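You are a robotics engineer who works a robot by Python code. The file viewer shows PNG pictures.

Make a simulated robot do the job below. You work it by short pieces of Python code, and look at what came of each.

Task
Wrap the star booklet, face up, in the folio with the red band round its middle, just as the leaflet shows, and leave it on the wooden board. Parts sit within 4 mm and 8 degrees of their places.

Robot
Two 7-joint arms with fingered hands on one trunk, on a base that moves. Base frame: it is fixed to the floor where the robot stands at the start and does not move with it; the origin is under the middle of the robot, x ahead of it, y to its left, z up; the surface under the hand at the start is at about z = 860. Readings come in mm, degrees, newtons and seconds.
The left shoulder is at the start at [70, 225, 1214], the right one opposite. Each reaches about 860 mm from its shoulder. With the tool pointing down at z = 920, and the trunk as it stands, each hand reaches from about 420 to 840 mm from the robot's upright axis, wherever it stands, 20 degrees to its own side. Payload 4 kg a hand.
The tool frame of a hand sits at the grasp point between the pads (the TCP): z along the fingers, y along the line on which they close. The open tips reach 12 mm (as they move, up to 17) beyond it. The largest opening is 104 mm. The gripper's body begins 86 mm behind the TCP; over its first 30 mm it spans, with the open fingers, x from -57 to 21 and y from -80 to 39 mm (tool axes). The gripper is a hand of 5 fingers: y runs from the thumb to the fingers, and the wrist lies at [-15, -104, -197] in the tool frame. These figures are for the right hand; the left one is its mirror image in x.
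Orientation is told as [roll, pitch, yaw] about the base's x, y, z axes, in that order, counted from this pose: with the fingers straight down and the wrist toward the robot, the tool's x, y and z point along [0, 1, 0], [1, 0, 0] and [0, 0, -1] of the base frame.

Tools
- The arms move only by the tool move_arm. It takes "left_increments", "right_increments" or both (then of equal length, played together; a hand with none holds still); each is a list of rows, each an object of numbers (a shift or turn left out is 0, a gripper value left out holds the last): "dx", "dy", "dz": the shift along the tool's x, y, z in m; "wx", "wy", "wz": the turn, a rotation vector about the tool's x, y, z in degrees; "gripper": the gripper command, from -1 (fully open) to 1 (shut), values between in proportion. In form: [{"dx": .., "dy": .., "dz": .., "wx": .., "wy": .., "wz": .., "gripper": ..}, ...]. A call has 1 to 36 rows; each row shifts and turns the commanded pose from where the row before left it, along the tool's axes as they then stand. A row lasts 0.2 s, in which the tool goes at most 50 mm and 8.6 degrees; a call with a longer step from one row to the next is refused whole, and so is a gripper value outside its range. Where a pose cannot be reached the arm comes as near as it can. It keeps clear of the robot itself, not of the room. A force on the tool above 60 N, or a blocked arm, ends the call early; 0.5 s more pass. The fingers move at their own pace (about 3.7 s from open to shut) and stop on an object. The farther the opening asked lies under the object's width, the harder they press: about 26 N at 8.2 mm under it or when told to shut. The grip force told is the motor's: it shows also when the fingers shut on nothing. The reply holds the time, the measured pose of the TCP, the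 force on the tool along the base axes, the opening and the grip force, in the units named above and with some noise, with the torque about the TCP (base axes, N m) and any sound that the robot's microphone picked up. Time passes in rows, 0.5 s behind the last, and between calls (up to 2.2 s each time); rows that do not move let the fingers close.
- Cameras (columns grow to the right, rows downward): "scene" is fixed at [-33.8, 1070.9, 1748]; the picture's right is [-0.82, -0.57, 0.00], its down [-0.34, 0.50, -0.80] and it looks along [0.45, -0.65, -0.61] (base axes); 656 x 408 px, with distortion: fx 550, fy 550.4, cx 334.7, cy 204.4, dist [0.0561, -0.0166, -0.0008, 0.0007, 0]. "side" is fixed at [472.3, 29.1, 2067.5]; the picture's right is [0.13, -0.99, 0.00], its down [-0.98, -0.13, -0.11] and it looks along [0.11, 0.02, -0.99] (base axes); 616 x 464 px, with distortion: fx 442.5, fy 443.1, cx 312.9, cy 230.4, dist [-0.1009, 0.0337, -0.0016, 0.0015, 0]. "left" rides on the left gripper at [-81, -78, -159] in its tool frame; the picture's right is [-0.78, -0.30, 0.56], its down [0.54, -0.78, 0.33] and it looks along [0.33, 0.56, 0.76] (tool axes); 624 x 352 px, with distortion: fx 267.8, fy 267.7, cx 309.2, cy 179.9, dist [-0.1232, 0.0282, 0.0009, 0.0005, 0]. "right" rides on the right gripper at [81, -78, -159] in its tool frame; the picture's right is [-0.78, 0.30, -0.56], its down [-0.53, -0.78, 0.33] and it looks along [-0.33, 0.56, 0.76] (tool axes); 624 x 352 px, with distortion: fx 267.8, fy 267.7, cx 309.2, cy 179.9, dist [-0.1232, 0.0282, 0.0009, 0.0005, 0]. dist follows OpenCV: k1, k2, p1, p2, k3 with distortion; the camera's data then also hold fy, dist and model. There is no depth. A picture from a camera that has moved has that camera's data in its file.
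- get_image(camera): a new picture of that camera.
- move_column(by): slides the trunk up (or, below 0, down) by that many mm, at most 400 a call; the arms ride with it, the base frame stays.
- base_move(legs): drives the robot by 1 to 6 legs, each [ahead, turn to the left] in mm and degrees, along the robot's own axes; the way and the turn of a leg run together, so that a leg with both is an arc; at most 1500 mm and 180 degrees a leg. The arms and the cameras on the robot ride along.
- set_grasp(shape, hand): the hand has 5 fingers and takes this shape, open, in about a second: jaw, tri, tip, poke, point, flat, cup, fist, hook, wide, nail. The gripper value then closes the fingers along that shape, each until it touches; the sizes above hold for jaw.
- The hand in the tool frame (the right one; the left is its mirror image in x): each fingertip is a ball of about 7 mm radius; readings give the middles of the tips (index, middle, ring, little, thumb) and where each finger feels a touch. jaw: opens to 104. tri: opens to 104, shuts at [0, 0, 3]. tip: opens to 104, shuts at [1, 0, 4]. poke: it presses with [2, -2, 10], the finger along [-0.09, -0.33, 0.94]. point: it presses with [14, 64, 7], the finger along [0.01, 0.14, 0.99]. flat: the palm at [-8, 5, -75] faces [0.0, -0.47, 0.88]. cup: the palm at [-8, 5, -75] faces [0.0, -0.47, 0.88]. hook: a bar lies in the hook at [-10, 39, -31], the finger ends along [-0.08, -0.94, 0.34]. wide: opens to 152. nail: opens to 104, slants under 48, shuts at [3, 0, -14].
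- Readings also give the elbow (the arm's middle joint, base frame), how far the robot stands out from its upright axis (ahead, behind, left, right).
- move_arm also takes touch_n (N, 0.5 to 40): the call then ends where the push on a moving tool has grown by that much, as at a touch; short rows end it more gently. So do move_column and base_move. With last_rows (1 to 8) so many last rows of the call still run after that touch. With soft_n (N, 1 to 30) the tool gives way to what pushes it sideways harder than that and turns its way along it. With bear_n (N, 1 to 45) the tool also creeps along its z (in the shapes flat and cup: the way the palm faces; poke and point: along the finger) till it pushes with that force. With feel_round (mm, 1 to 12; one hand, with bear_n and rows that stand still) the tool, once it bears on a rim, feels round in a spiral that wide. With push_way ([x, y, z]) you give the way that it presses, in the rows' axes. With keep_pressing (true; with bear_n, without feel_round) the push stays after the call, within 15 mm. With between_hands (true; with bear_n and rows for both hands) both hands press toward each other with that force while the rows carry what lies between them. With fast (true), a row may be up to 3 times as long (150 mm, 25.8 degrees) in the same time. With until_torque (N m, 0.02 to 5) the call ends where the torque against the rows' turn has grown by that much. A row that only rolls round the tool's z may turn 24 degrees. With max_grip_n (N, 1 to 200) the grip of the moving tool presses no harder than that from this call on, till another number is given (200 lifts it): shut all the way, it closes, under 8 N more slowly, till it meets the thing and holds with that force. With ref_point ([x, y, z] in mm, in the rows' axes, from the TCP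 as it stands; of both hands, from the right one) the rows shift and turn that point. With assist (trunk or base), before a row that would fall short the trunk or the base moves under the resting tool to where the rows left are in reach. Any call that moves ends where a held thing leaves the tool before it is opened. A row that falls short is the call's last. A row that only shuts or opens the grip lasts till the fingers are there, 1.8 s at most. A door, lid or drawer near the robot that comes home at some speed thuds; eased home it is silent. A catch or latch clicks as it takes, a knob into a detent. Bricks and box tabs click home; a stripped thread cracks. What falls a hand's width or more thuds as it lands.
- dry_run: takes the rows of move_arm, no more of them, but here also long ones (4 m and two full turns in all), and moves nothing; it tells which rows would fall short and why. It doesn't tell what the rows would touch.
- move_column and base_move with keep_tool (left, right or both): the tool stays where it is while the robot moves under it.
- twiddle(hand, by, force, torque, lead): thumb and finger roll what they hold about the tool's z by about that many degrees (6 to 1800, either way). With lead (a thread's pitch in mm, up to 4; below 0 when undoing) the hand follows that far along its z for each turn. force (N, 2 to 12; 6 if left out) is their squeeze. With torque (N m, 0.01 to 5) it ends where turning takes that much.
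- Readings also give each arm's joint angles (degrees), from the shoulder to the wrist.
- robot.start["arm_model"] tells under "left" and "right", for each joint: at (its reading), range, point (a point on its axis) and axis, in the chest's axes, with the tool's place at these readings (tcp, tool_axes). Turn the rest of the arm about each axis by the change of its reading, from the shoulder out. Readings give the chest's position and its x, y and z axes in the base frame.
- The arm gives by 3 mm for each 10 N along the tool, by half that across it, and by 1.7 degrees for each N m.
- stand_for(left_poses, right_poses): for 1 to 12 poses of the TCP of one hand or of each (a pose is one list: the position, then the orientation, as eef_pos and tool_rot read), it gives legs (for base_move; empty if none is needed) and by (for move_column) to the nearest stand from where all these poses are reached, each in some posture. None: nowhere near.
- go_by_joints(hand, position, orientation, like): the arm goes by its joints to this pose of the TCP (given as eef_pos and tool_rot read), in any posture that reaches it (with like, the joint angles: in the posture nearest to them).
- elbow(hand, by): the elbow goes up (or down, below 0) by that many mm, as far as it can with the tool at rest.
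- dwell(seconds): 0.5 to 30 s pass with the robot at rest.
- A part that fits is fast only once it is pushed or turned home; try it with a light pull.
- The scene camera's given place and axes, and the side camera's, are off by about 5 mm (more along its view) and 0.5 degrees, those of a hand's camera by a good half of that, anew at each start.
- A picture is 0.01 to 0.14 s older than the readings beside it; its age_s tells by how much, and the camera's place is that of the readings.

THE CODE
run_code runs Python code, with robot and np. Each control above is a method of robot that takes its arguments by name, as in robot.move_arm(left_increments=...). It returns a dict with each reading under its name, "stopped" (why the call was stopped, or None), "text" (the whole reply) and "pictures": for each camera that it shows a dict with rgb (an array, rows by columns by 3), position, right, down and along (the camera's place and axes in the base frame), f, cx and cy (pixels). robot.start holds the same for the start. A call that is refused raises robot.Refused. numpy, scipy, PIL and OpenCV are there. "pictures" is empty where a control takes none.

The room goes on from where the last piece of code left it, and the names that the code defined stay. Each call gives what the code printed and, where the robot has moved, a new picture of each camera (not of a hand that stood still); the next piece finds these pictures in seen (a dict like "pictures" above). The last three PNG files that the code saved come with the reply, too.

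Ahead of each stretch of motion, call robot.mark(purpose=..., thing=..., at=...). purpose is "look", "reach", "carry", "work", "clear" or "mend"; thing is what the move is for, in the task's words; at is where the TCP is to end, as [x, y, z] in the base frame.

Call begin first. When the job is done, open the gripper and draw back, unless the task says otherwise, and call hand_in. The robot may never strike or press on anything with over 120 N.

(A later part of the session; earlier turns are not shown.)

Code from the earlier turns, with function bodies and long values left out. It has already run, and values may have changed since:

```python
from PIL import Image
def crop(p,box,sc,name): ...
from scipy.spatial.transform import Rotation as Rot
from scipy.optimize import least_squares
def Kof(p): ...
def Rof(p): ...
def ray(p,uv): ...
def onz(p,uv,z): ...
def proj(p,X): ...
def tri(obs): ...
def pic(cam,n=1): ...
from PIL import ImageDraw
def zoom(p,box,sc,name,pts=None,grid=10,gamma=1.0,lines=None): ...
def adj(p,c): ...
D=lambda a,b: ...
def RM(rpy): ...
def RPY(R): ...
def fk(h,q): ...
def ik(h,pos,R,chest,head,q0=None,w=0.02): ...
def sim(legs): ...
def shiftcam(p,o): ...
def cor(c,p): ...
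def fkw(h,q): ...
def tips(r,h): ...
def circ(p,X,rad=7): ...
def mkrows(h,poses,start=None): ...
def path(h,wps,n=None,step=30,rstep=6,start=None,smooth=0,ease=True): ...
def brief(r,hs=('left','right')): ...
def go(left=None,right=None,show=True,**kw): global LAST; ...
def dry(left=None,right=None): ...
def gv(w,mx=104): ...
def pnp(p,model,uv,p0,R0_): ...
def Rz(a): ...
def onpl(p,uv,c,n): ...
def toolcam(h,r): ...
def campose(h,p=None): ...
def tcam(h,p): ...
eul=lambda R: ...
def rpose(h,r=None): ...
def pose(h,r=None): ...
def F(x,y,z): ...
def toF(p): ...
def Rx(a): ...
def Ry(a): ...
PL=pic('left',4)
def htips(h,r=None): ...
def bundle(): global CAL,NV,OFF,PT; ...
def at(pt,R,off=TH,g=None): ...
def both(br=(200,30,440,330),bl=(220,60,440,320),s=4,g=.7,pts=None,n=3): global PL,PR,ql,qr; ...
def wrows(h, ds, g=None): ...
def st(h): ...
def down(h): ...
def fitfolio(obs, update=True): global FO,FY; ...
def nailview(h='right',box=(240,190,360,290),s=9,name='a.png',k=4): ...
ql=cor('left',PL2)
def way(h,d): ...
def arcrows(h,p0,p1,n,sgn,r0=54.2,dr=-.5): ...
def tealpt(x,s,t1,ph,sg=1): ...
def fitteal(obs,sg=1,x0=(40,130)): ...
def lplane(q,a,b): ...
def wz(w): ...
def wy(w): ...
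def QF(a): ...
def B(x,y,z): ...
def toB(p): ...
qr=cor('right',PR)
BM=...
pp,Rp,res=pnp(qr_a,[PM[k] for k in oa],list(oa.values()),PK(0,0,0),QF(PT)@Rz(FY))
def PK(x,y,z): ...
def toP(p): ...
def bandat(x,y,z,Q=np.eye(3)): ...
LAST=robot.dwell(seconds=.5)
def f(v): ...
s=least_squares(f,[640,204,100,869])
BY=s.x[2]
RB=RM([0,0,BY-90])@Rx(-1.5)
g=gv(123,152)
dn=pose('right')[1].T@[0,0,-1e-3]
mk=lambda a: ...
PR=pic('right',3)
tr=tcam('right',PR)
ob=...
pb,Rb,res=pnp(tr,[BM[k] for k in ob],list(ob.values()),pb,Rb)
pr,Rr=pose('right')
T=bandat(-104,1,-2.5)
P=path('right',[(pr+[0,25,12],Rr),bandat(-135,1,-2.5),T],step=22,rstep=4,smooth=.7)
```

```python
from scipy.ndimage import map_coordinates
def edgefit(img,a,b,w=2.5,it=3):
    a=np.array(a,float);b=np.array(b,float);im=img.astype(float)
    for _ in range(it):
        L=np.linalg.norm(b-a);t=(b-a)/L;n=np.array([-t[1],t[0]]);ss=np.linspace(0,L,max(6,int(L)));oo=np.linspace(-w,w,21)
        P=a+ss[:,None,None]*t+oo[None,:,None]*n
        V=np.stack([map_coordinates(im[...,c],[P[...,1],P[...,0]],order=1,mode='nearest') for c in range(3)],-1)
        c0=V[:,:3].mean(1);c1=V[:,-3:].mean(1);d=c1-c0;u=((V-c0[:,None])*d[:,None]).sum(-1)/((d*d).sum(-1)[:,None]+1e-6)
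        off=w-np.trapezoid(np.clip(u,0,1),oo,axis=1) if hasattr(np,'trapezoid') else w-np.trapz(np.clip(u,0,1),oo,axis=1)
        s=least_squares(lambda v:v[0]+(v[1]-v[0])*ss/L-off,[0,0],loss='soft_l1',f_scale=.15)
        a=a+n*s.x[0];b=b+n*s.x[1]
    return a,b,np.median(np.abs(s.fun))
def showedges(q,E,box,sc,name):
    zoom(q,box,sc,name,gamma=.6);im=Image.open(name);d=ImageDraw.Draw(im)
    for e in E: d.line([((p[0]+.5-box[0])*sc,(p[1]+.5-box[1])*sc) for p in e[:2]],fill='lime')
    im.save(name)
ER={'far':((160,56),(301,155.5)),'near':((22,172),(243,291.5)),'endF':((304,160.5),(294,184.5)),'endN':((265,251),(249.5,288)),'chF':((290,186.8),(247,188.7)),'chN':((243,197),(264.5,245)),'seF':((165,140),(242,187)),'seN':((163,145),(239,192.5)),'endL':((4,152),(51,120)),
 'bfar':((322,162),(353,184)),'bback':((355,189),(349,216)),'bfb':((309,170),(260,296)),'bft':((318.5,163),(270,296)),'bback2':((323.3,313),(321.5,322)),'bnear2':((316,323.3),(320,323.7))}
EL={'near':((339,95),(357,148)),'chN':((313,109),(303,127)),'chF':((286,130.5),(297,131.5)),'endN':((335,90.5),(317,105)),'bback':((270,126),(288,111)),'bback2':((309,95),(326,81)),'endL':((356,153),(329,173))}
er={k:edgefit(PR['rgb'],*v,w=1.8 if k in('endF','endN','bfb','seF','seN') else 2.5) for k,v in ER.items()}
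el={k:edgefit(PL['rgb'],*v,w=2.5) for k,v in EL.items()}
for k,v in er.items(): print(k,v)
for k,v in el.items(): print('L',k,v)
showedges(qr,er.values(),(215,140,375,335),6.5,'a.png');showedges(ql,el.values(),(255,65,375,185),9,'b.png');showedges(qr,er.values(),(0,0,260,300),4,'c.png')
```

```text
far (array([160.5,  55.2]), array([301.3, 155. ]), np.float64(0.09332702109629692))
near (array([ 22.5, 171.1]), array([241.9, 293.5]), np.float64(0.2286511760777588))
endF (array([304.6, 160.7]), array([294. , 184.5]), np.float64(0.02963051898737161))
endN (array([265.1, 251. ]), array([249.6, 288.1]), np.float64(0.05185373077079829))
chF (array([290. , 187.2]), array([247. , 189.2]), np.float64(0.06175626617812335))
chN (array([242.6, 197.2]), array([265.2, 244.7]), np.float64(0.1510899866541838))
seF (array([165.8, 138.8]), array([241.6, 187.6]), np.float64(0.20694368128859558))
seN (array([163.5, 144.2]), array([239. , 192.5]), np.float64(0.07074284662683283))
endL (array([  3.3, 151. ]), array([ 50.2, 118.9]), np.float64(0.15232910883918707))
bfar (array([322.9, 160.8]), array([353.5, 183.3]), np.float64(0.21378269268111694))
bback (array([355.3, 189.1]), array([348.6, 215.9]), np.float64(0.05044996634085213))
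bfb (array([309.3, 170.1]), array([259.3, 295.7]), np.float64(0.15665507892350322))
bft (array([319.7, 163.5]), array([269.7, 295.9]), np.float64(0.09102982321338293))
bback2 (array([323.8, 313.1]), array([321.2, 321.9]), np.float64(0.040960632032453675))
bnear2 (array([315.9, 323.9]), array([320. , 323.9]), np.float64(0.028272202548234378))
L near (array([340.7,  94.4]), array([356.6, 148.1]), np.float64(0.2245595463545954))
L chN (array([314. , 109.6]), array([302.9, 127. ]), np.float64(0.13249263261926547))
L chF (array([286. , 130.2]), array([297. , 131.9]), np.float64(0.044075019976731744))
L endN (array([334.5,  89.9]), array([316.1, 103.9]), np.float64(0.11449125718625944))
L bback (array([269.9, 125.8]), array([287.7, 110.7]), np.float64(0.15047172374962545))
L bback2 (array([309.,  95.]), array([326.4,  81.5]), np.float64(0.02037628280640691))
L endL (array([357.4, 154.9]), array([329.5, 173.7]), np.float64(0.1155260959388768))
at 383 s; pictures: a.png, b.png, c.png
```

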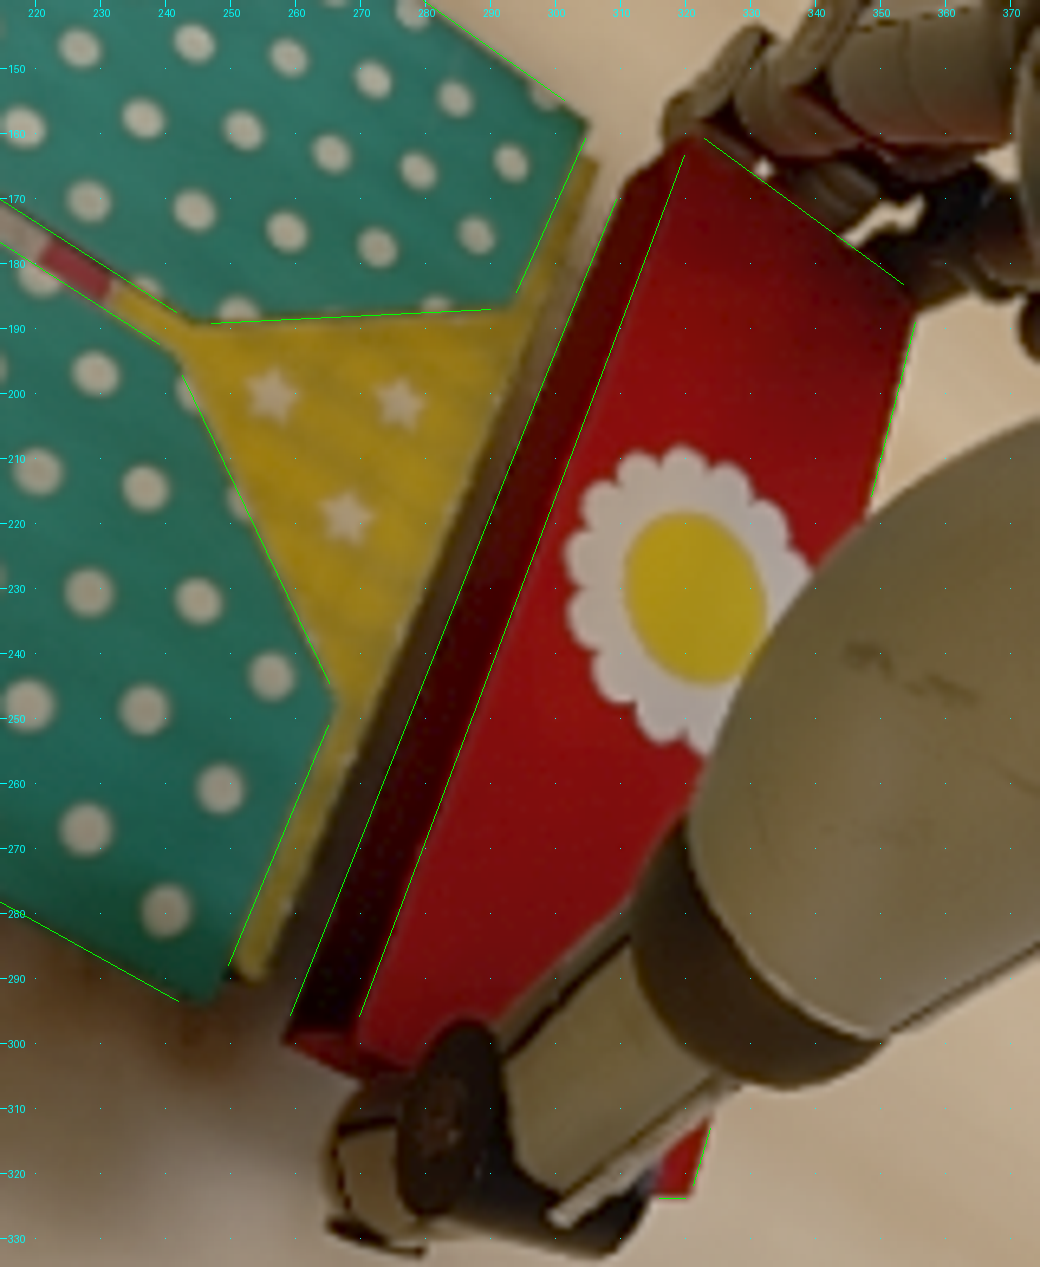

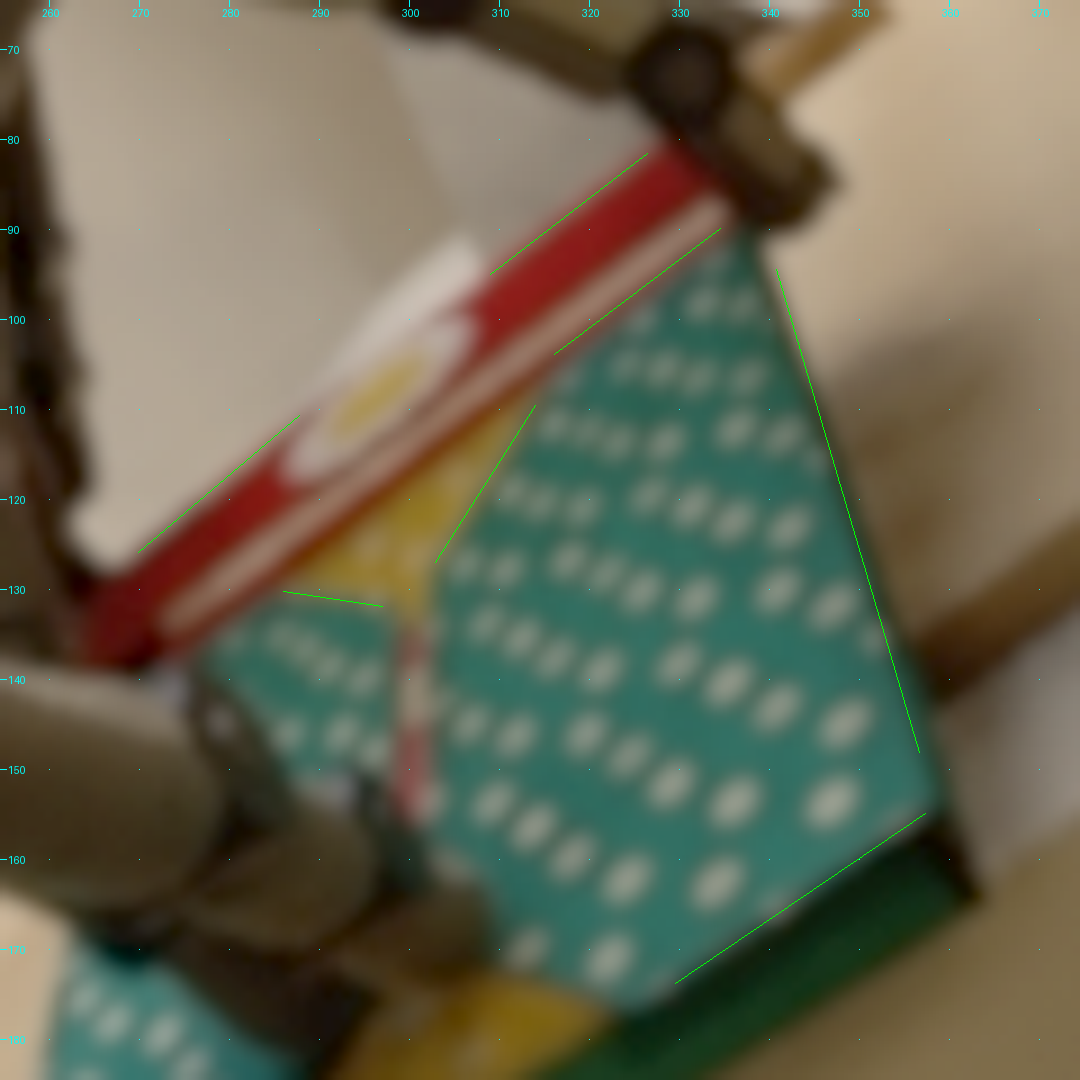

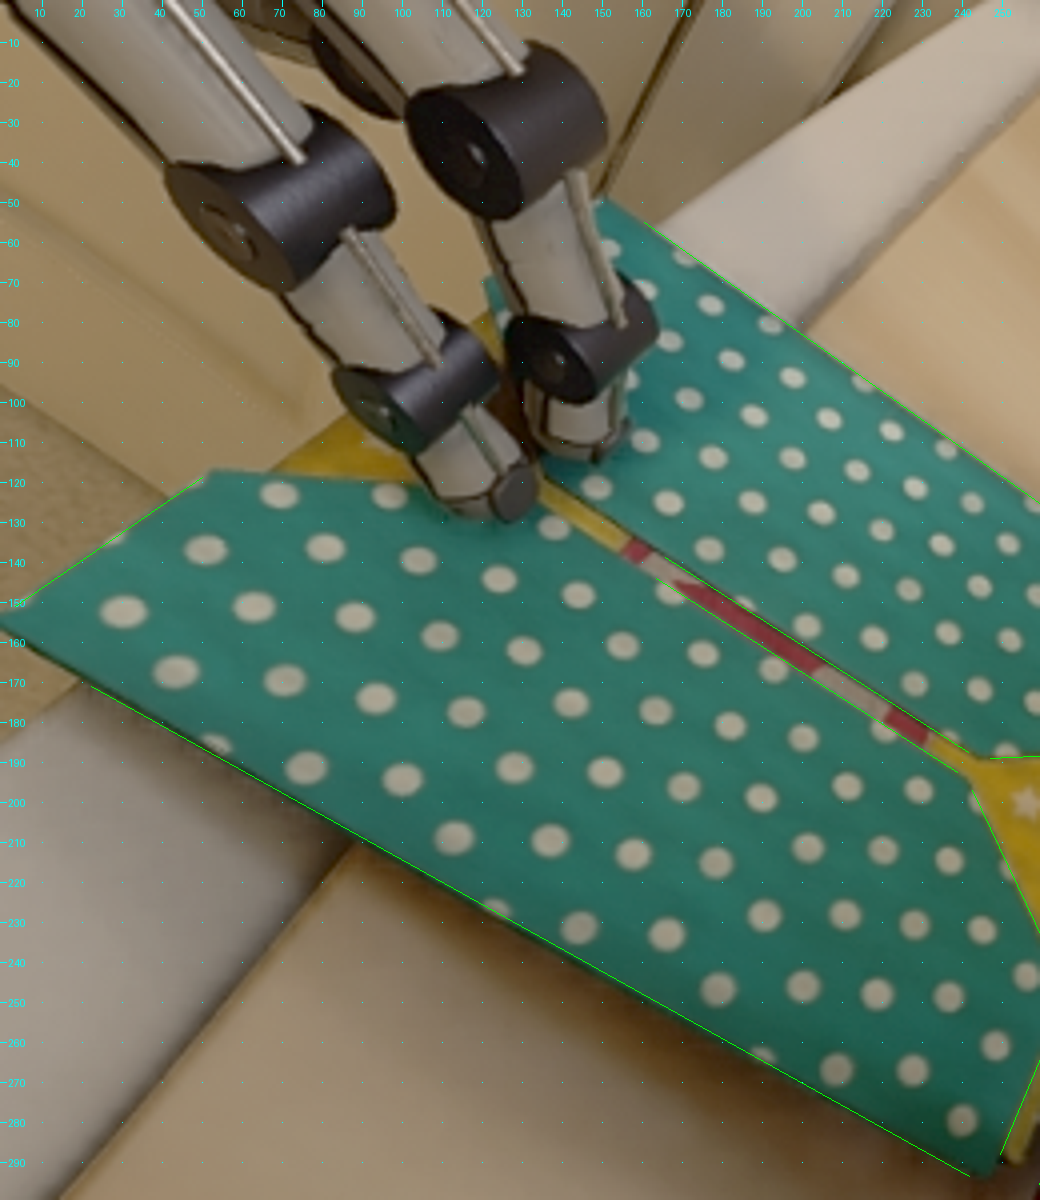

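```python
def pmodel(yN,yF,L=54.2,s4=30.7):
    return {'oNR':(-70,yN,10.8),'oNL':(70,yN,10.8),'n4':(-70,yN-s4,10.2),'n1':(70,yN-s4,10.2),'n3':(-40,yN-L,9.7),'oFR':(-70,yF,10.8),'oFL':(70,yF,10.8),'f4':(-70,yF+s4,10.2),'f1':(70,yF+s4,10.2),'f3':(-40,yF+L,9.7),'bNL':(70,55,-.7),'bNR':(-70,55,-.7)}
def ldist(q,A,Bp,uv):
    P=proj(q,A+(Bp-A)*np.linspace(-.2,1.2,141)[:,None]);i=np.clip(np.argmin(((P-uv)**2).sum(1)),0,139);t=P[i+1]-P[i];t/=np.linalg.norm(t);d=uv-P[i];return t[0]*d[1]-t[1]*d[0]
def mv(q,v):
    q=dict(q);Q=Rot.from_rotvec(v[3:]/57.3).as_matrix();q['position']=np.array(q['position'])+v[:3]
    for k in('right','down','along'): q[k]=Q@np.array(q[k])
    return q
def joint(oRp,oLp,oRb,oLb,lLb,lRp=[]):
    pr,Rr=campose('right',PR);b0=pr+Rr@pb;B0=Rr@Rb
    def un(v):
        return pp+v[:3],Rp@Rot.from_rotvec(v[3:6]/57.3).as_matrix(),b0+v[6:9],B0@Rot.from_rotvec(v[9:12]/57.3).as_matrix(),mv(ql,v[12:18]),pmodel(*v[18:22])
    def f(v):
        p1,R1,p2,R2,q2,M=un(v);o=[];W=lambda k:p1+R1@np.array(M[k],float);Wb=lambda k:p2+R2@np.array(BM[k] if isinstance(k,str) else k,float)
        for k,uv in oRp.items(): o+=list((proj(qr,W(k))[0]-uv)/.4)
        for k,uv in oLp.items(): o+=list((proj(q2,W(k))[0]-uv)/.5)
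        for k,uv in oRb.items(): o+=list((proj(qr,Wb(k))[0]-uv)/.35)
        for k,uv in oLb.items(): o+=list((proj(q2,Wb(k))[0]-uv)/.4)
        for a,b,uv in lLb: o.append(ldist(q2,Wb(a),Wb(b),np.array(uv))/.3)
        for a,b,uv in lRp: o.append(ldist(qr,W(a),W(b),np.array(uv))/.4)
        return np.r_[o,v[12:15]/2.5,v[15:18]/.6,(v[20]-54.2)/1,(v[21]-30.7)/1]
    s=least_squares(f,np.r_[np.zeros(18),57,-54,54.2,30.7]);p1,R1,p2,R2,q2,M=un(s.x)
    print('max res',np.abs(s.fun).max().round(1),'pkg',s.x[:6],'yN,yF,L,s4',s.x[18:],'lcam',s.x[12:18])
    print('band rel: pos',(p2-p1)@R1,'rot',Rot.from_matrix(R1.T@R2).as_rotvec(degrees=True))
    for nm,c in [('N bot',(20,56.9,1.15)),('N top',(20,56.9,14.15)),('F bot',(20,-56.9,1.15)),('F top',(20,-56.9,14.15))]: print(' mouth',nm,(p2+R2@np.array(c)-p1)@R1)
    return p1,R1,p2,R2,s
oRp={'oFR':(305.4,158),'f4':(292.9,187),'f3':(244.2,189.3),'n3':(240.8,193.7),'n4':(266.5,247.6),'oNR':(247.3,293.7),'n1':(52.5,117),'oFL':(150.5,48.5),'f1':(120.5,70),'oNL':(-2.5,155.5)}
oLp={'oNR':(337.5,88),'n4':(317,104),'n3':(301.8,128.6),'f3':(298.3,132.1),'f4':(283.5,129.8),'oNL':(359.5,153.3),'n1':(324.5,177),'bNL':(364,164)}
oRb={'fFt':(320.6,160),'bFt':(356.2,185.6),'fFb':(310.5,167.3),'fNb':(257.8,299.8),'fNt':(268.5,299),'bNt':(320.6,323.8),'seal':(321,231.3)}
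lLb=[('bFt','bNt',(269.9,125.8)),('bFt','bNt',(326.4,81.5)),((0,-57,7.65),(0,57,7.65),(275,132.3)),((0,-57,7.65),(0,57,7.65),(332,88.8))]
p1,R1,p2,R2,s=joint(oRp,oLp,oRb,{'seal':(296.5,108.7)},lLb,[('bNL','bNR',(22.5,171.1)),('bNL','bNR',(241.9,293.5))]);print(s.fun.round(1))
```

```text
max res 2.8 pkg [-1.4 -0.9 -0.7  0.   0.1 -1.4] yN,yF,L,s4 [ 56.7 -55.7  53.9  30.4] lcam [-0.8 -0.6 -2.5 -0.1  0.1  0.1]
band rel: pos [-102.3   -4.6   -3.6] rot [-1.1 -1.6  0.7]
 mouth N bot [-83.   52.5  -3. ]
 mouth N top [-83.4  52.8  10. ]
 mouth F bot [-81.7 -61.3  -0.8]
 mouth F top [-82.1 -61.   12.2]
[ 0.2  0.5 -0.1 -1.2  0.7 -0.9  1.8  0.9 -0.4  0.1 -1.4  0.4  1.   0.7  0.5  0.9 -0.9 -0.3 -1.  -0.6 -0.3  0.5 -0.6  1.7 -0.6 -0.5  0.3 -2.8  1.2  1.2 -2.2
 -0.1  0.2 -1.4  2.4  1.8  1.  -0.8 -1.4  0.5  0.4 -0.   0.2 -0.   0.   0.3 -0.1 -0.4 -0.3  0.6  0.3  0.6  1.6  1.7 -1.4 -1.  -0.3  1.  -0.3 -0.3 -1.  -0.2
  0.2  0.2 -0.3 -0.3]
at 383 s; pictures: none, as the robot has not moved
```

```python
def accept(p1,R1,p2,R2):
    global pp,Rp,pb,Rb,CUR
    pr,Rr=campose('right',PR);pp,Rp=p1,R1;pb=Rr.T@(p2-pr);Rb=Rr.T@R2;CUR=(pr,Rr)
NP=np.array([20,56.9,7.65])
def bandN(x,y,z,yaw=0,roll=0,pitch=0):
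    Q=Rz(yaw)@Ry(pitch)@Rx(roll);c=np.array([x,y,z])-Q@NP;return bandat(*c,Q)
def goR(P,extra=0,**kw):
    global CUR
    rows=mkrows('right',P,start=CUR)+[{'dx':0.}]*extra;CUR=(P[-1][0],P[-1][1]);return go(right=rows,**kw)
accept(p1,R1,p2,R2)
robot.mark(purpose='work',thing='red band',at=bandat(0,0,-2.5)[0].tolist())
P=path('right',[bandN(-73.5,59.3,5.1,-4)],n=4,start=CUR)
r=goR(P,extra=2,show=['left','right'])
both(br=(215,140,375,335),bl=(255,65,365,165),s=6.5,pts=[],n=8,g=.6)
zoom(ql,(255,65,365,165),10,'b.png',gamma=.7)
```

```text
t 384.2 stopped None
   left_eef_pos: [702.4, 642.8, 852.3]
   left_tool_rot: [0.7, -34.8, -97.6]
   left_ft_force: [1.0, 3.6, 11.6]
   left_mean force: [0.32, 3.2, 11.5]
   left_still pressing with: 12
   left_grip_width: 100.9
   left_grip_force: 0.0
   left_fingertips: [[-8.0, 53.7, 4.1], [9.2, 58.5, 4.5], [24.9, -6.7, -54.6], [36.6, -7.6, -61.4], [-0.6, -59.1, 2.0]]
   left_touch: [[-8.4, 51.9, 8.2], [8.7, 57.5, 10.5], -, -, -]
   left_joint angles: [33.4, 32.5, -13.6, 54.2, 105.7, -95.3, -96.2]
   right_eef_pos: [669.4, 467.0, 897.9]
   right_tool_rot: [-11.5, -3.2, -11.8]
   right_ft_force: [0.9, 0.1, 0.5]
   right_mean force: [0.05, 0.39, 0.14]
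   right_grip_width: 112.8
   right_grip_force: 8.7
   right_fingertips: [[6.4, 63.7, 0.2], [-10.6, 62.2, 2.5], [-27.9, 60.6, 0.2], [-43.0, 55.7, -18.4], [1.1, -65.0, -0.7]]
   right_touch: [[7.0, 57.6, -6.6], [-10.6, 57.7, 2.3], [-27.3, 56.2, -3.9], -, [1.5, -59.5, -10.0]]
   right_joint angles: [71.8, -1.0, -92.0, 85.1, 31.4, -96.5, 84.8]
   right joints allow a turn about the tool's z of: [50.0, -150.0]
at 385 s; pictures: scene, right, side, a.png, b.png
```

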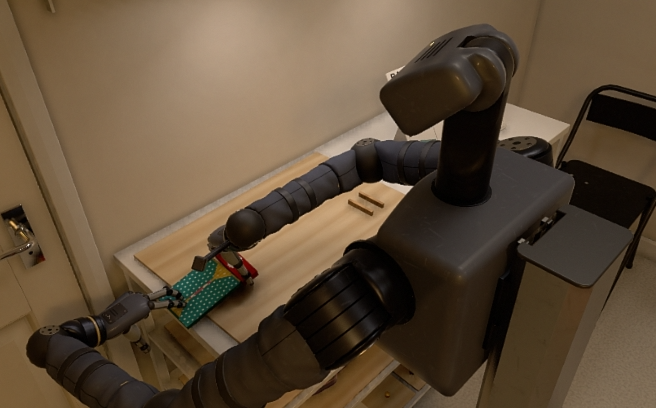

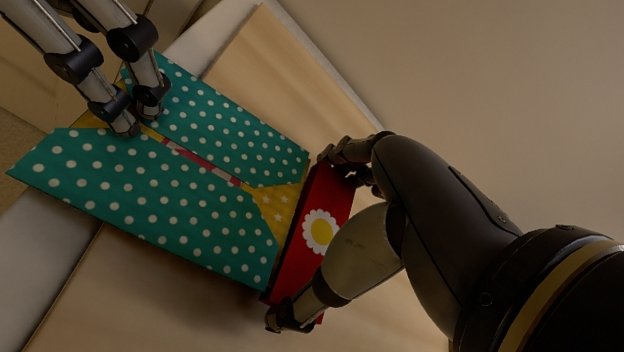

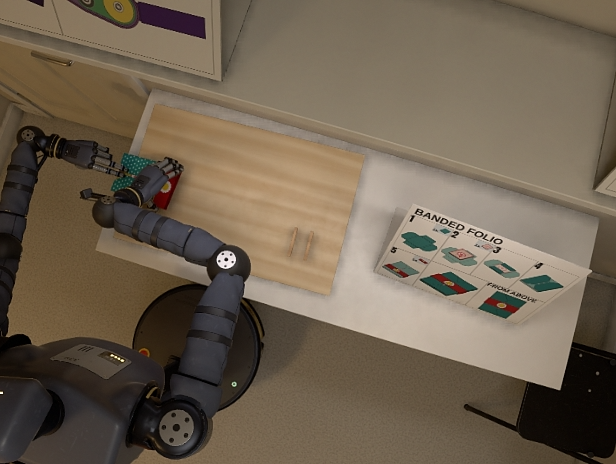

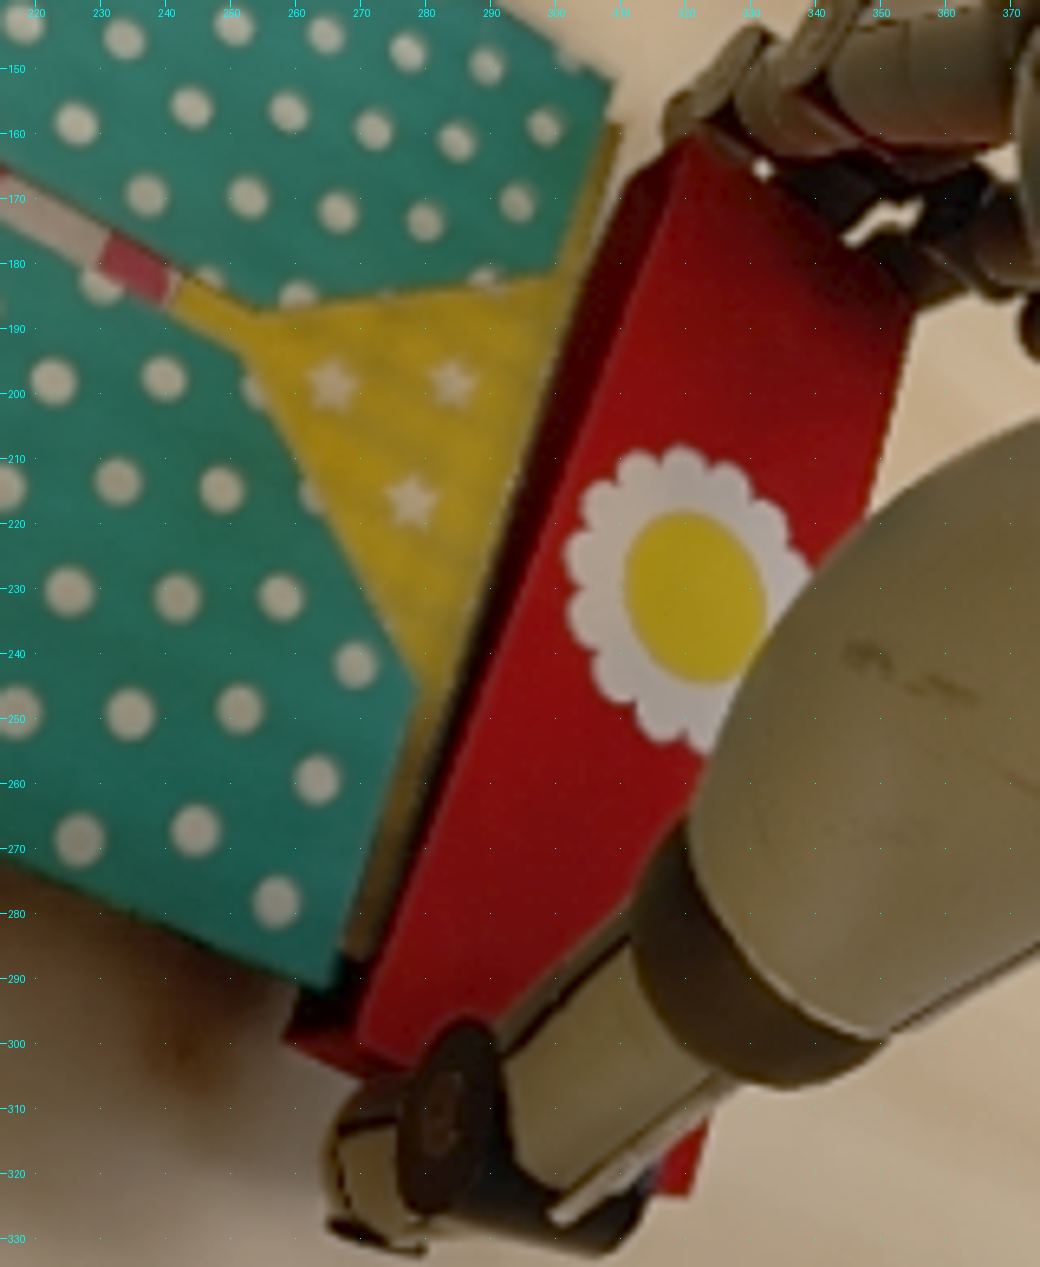

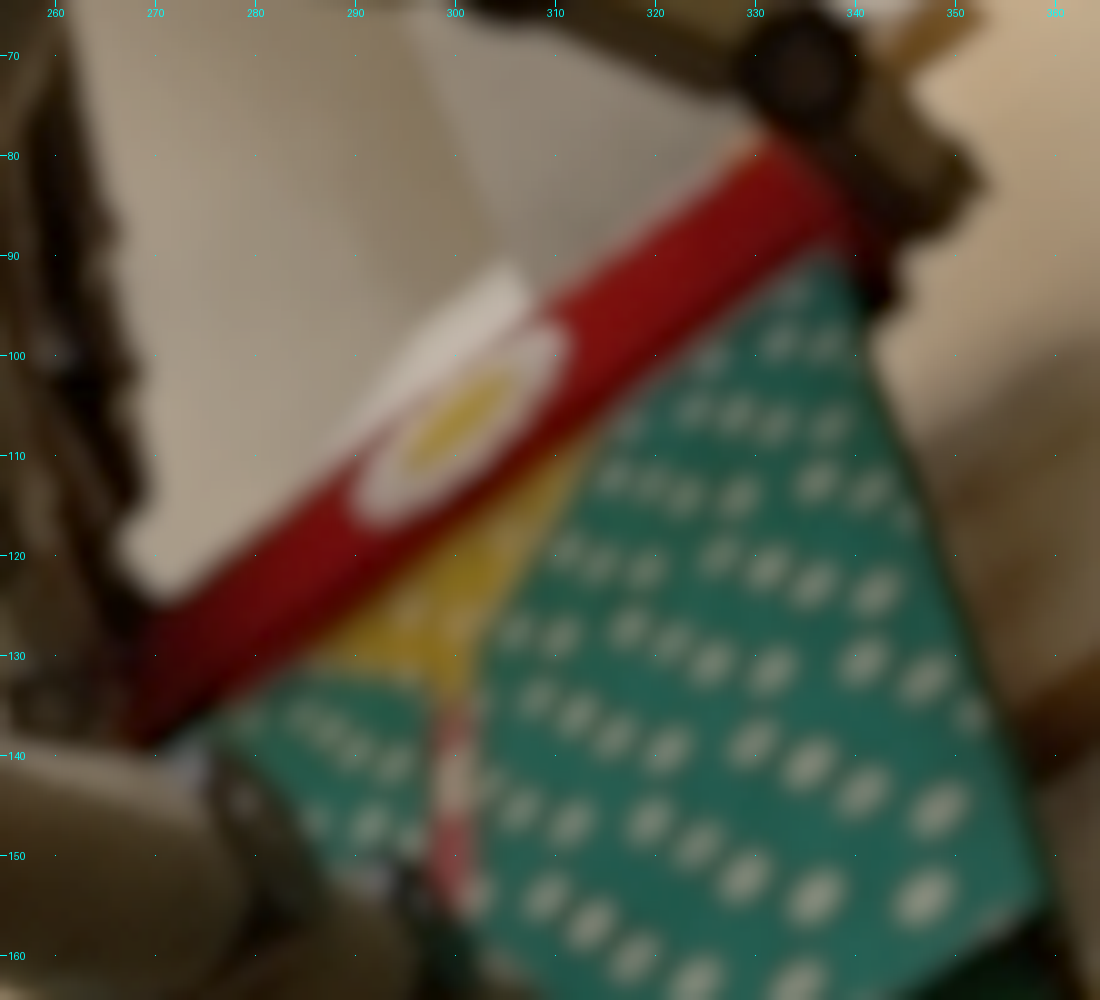

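```python
def inter(e1,e2):
    a,b,c,d=e1[0],e1[1],e2[0],e2[1];t=np.linalg.solve(np.c_[b-a,c-d],c-a);return a+t[0]*(b-a)
def autopts(q,img,M,names,p1=None,R1=None,w=2.2,shift=(0,0)):
    p1=pp if p1 is None else p1;R1=Rp if R1 is None else R1
    W=lambda k:p1+R1@np.array(M[k],float);E={}
    for a,b,s0,s1 in names:
        A,Bq=proj(q,[W(a)+(W(b)-W(a))*s0,W(a)+(W(b)-W(a))*s1])+shift;E[a,b]=edgefit(img,A,Bq,w=w,it=4)
    return E
oRp={'oFR':(309,152.3),'f4':(299.7,181.8),'f3':(254,187.5),'n3':(251.3,194),'n4':(279.2,245),'oNR':(265,292.3)}
zoom(qr,(0,30,200,200),6,'c.png',gamma=.6)
zoom(qr,(245,265,290,310),24,'a.png',gamma=.45,grid=5);zoom(qr,(290,140,335,185),24,'b.png',gamma=.5,grid=5)
```

```text
at 385 s; pictures: c.png, a.png, b.png
```

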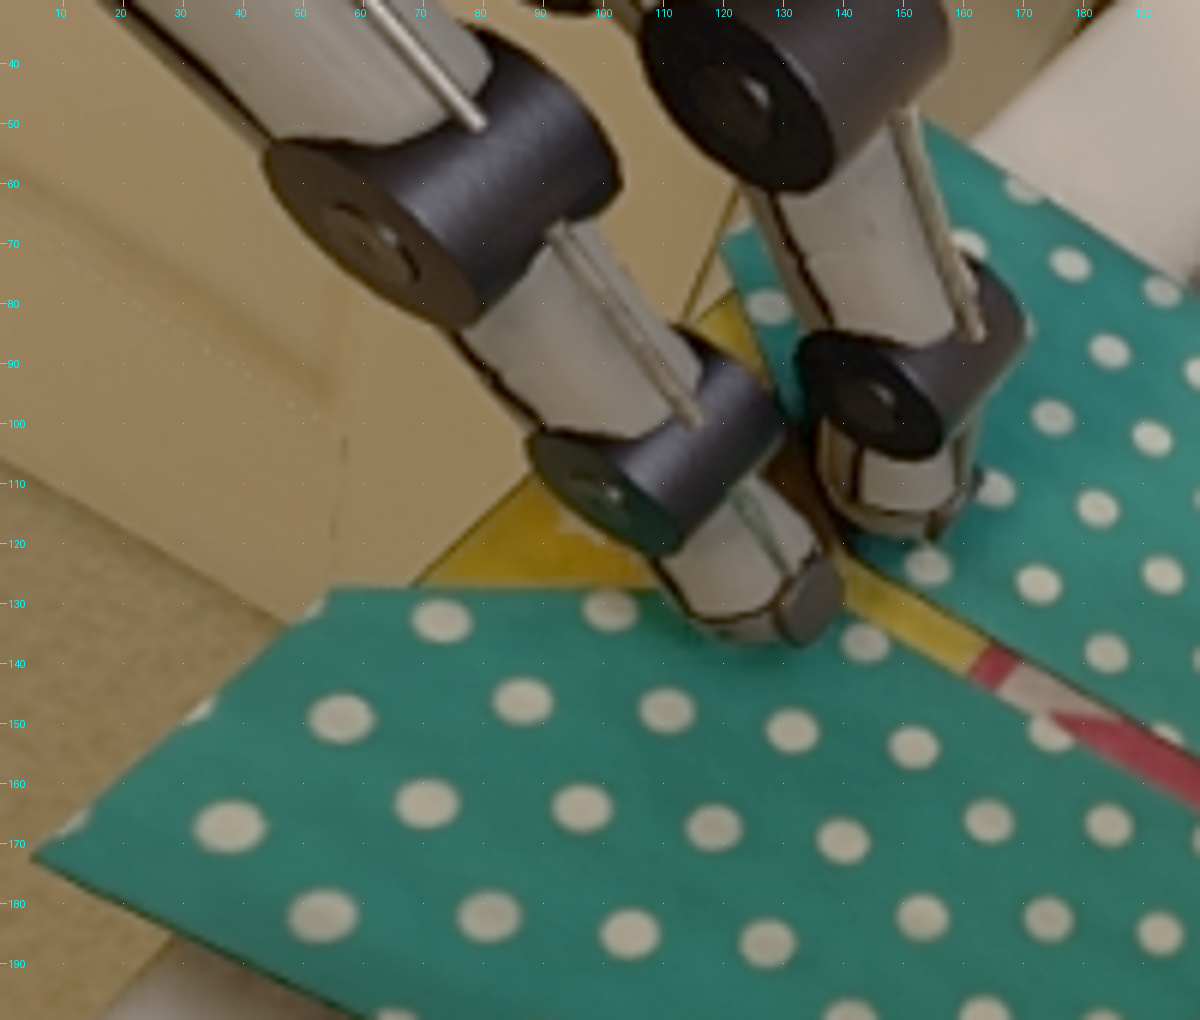

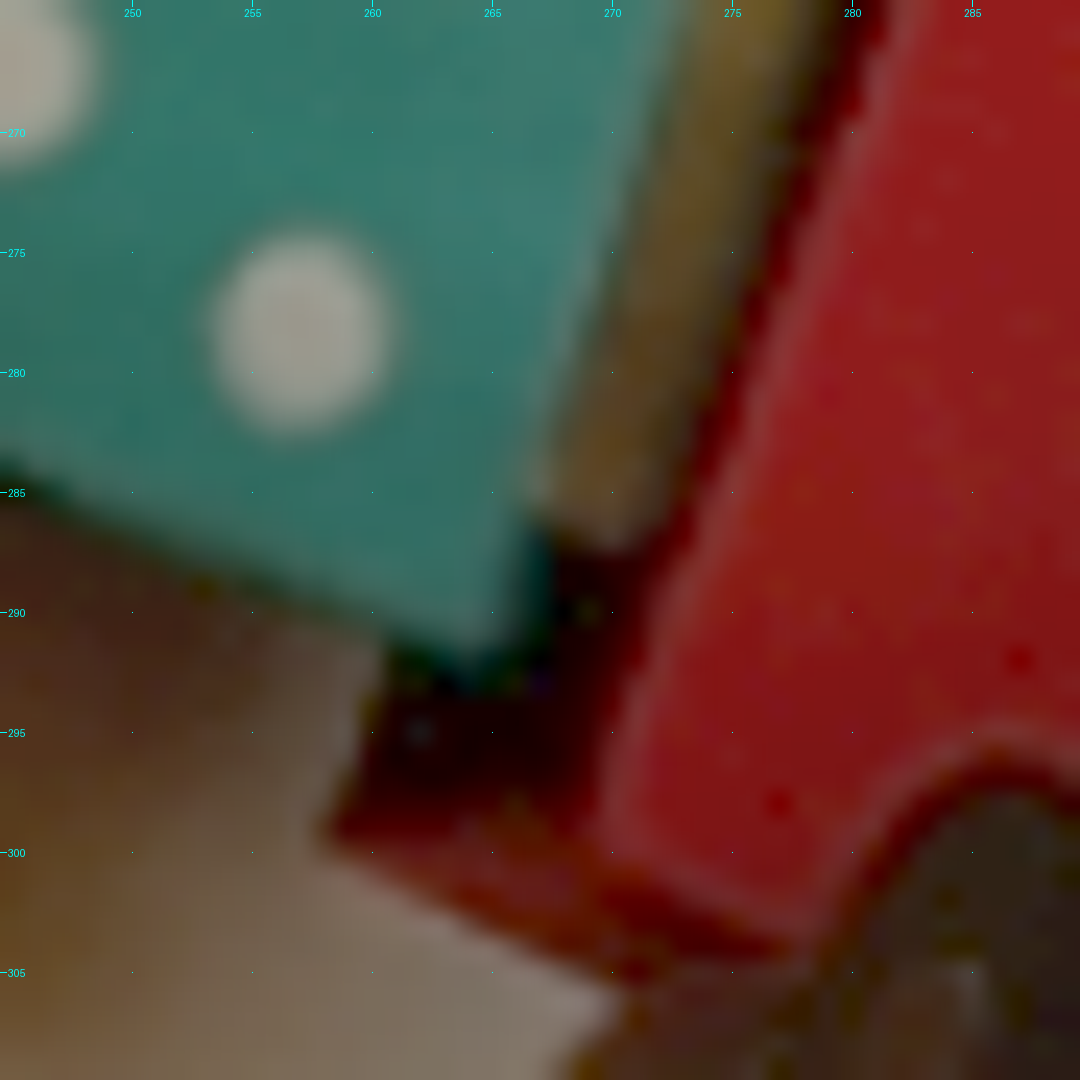

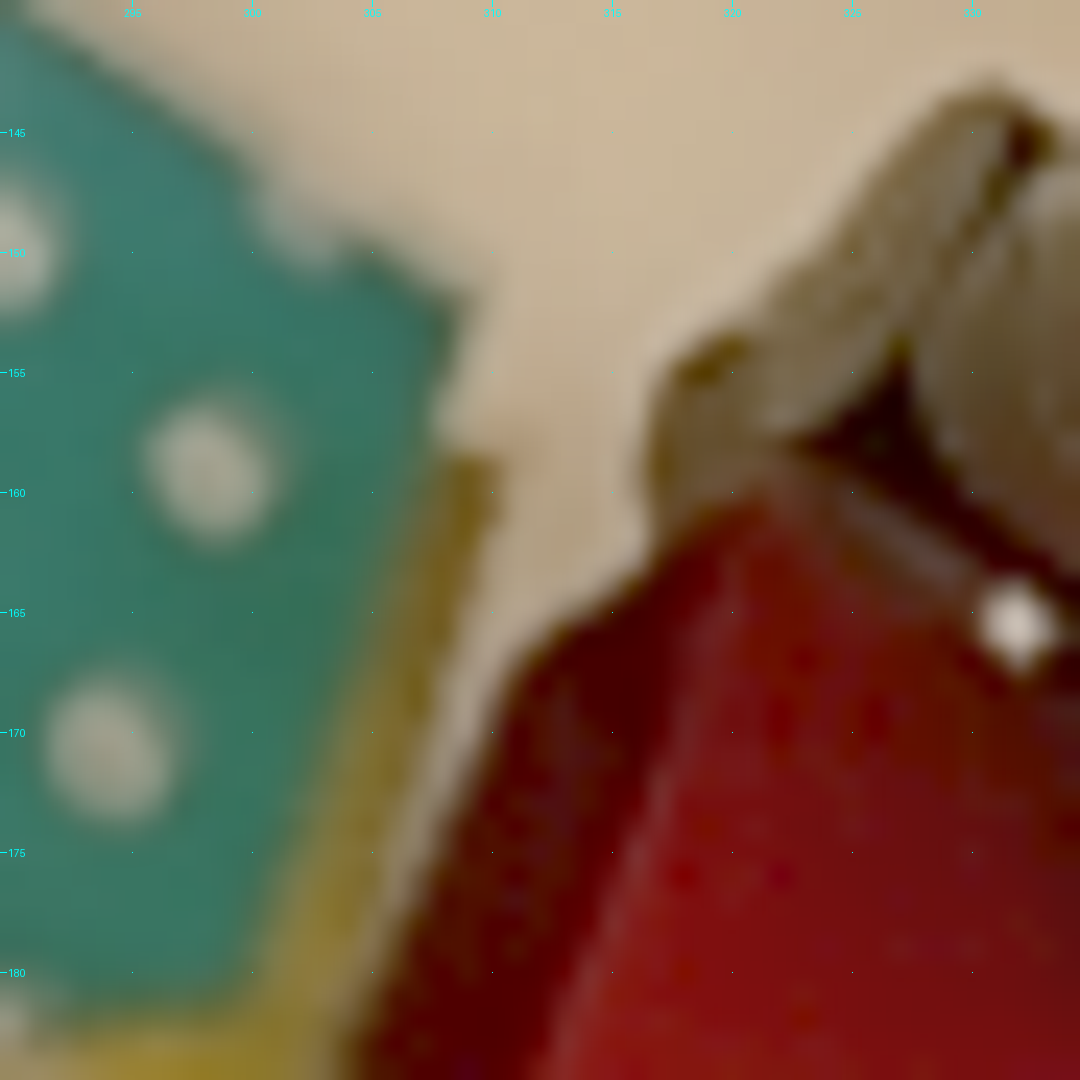

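```python
oRp={'oFR':(309.4,151.7),'f4':(299.7,181.8),'f3':(254,187.7),'n3':(251.3,194),'n4':(279.2,245),'oNR':(264.8,292.3),'n1':(54.5,127.3),'oNL':(5,171.7),'f1':(119,70)}
oLp={'oNR':(337.5,88.5),'n4':(317,104.3),'n3':(301.8,129),'f3':(297.6,133),'f4':(283,130.7),'oNL':(359.5,153.6),'n1':(324.5,177.3),'bNL':(364,164.3)}
oRb['fFt']=(321,159.7);oRb['fFb']=(311,166.8)
e1=edgefit(PL['rgb'],(273,123.5),(289,110.5));e2=edgefit(PL['rgb'],(310,93.5),(329,79));print(e1,e2)
lLb=[('bFt','bNt',e1[0]),('bFt','bNt',e2[1])]
p1,R1,p2,R2,s=joint(oRp,oLp,oRb,{'seal':(300.5,106.8),'fNb':(345.3,94.5)},lLb);print(s.fun.round(1))
```

```text
(array([272.8, 123.2]), array([289. , 110.5]), np.float64(0.05189134393209449)) (array([310.6,  94.2]), array([329.7,  79.9]), np.float64(0.10054453352940292))
max res 2.8 pkg [0.2 0.6 1.9 0.1 0.2 0. ] yN,yF,L,s4 [ 57.2 -55.9  53.8  30.3] lcam [ 0.2 -0.1 -1.  -0.4  0.1 -0.1]
band rel: pos [-97.3   4.   -3.1] rot [ 0.  -0.2 -4. ]
 mouth N bot [-73.3  59.4  -1.9]
 mouth N top [-73.4  59.4  11.1]
 mouth F bot [-81.4 -54.2  -1.9]
 mouth F top [-81.4 -54.2  11.1]
[ 0.5  1.3 -0.  -0.5  0.8 -1.   0.2 -0.1 -0.5  0.8 -0.8 -1.7  1.6 -0.2 -2.1  1.   0.7  0.7 -0.8  0.3 -0.9  1.9 -0.7 -0.6  0.2 -2.8  0.8  1.1 -1.9 -0.3  0.8
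 -1.6  1.5  2.3  1.1 -0.9 -0.9  0.3 -0.3  0.2 -0.  -0.4  0.4  0.2 -0.3 -0.1  0.3  0.3  0.4  0.5  2.   1.2 -0.2  2.   0.1 -0.  -0.4 -0.6  0.1 -0.2 -0.4 -0.4]
at 385 s; pictures: none, as the robot has not moved
```

```python
accept(p1,R1,p2,R2)
P=[bandN(x,59.2,5.1,-4) for x in (-72,-70.8,-69.6,-68.4,-67.2,-66,-65)]
r=goR(P,extra=3,touch_n=2.2,show=['left','right'])
both(br=(215,140,375,335),bl=(255,65,365,165),s=6.5,pts=[],n=8,g=.6)
zoom(ql,(255,65,365,165),10,'b.png',gamma=.7)
```

```text
t 386.8 stopped stopped in row 9 (right hand): the force on the tool changed by as much as was asked; the commanded pose now lies on the row's line, as far along as the tool got
   left_eef_pos: [702.4, 642.4, 851.5]
   left_tool_rot: [0.6, -34.6, -97.6]
   left_ft_force: [0.9, 5.3, 8.7]
   left_mean force: [0.23, 4.21, 11.21]
   left_still pressing with: 12
   left_grip_width: 103.0
   left_grip_force: 0.1
   left_fingertips: [[-9.3, 56.5, 3.6], [8.1, 59.7, 4.7], [24.9, -6.7, -54.6], [36.6, -7.6, -61.4], [-0.6, -59.1, 2.0]]
   left_touch: [[-8.5, 53.2, 7.9], [10.0, 57.8, 10.5], -, -, -]
   left_joint angles: [33.4, 32.5, -13.6, 54.2, 105.6, -95.3, -96.1]
   right_eef_pos: [671.7, 472.6, 897.8]
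   right_tool_rot: [-11.6, -3.2, -11.8]
   right_ft_force: [-0.7, -0.8, -1.1]
   right_mean force: [0.05, -0.02, 1.0]
   right_grip_width: 112.4
   right_grip_force: 9.4
   right_fingertips: [[6.4, 63.7, 0.2], [-10.6, 62.2, 2.5], [-27.5, 61.0, 0.2], [-43.0, 55.7, -18.4], [0.7, -65.5, -1.0]]
   right_touch: [[7.6, 57.4, -5.2], [-11.3, 57.2, 1.9], [-27.0, 56.9, -4.1], -, [0.9, -58.2, -9.0]]
   right_joint angles: [71.6, -2.2, -91.9, 83.8, 31.2, -96.4, 84.6]
   right joints allow a turn about the tool's z of: [50.0, -150.0]
   stopped in row 9 (right hand): the force on the tool changed by as much as was asked; the commanded pose now lies on the row's line, as far along as the tool got
at 387 s; pictures: scene, right, side, a.png, b.png
```

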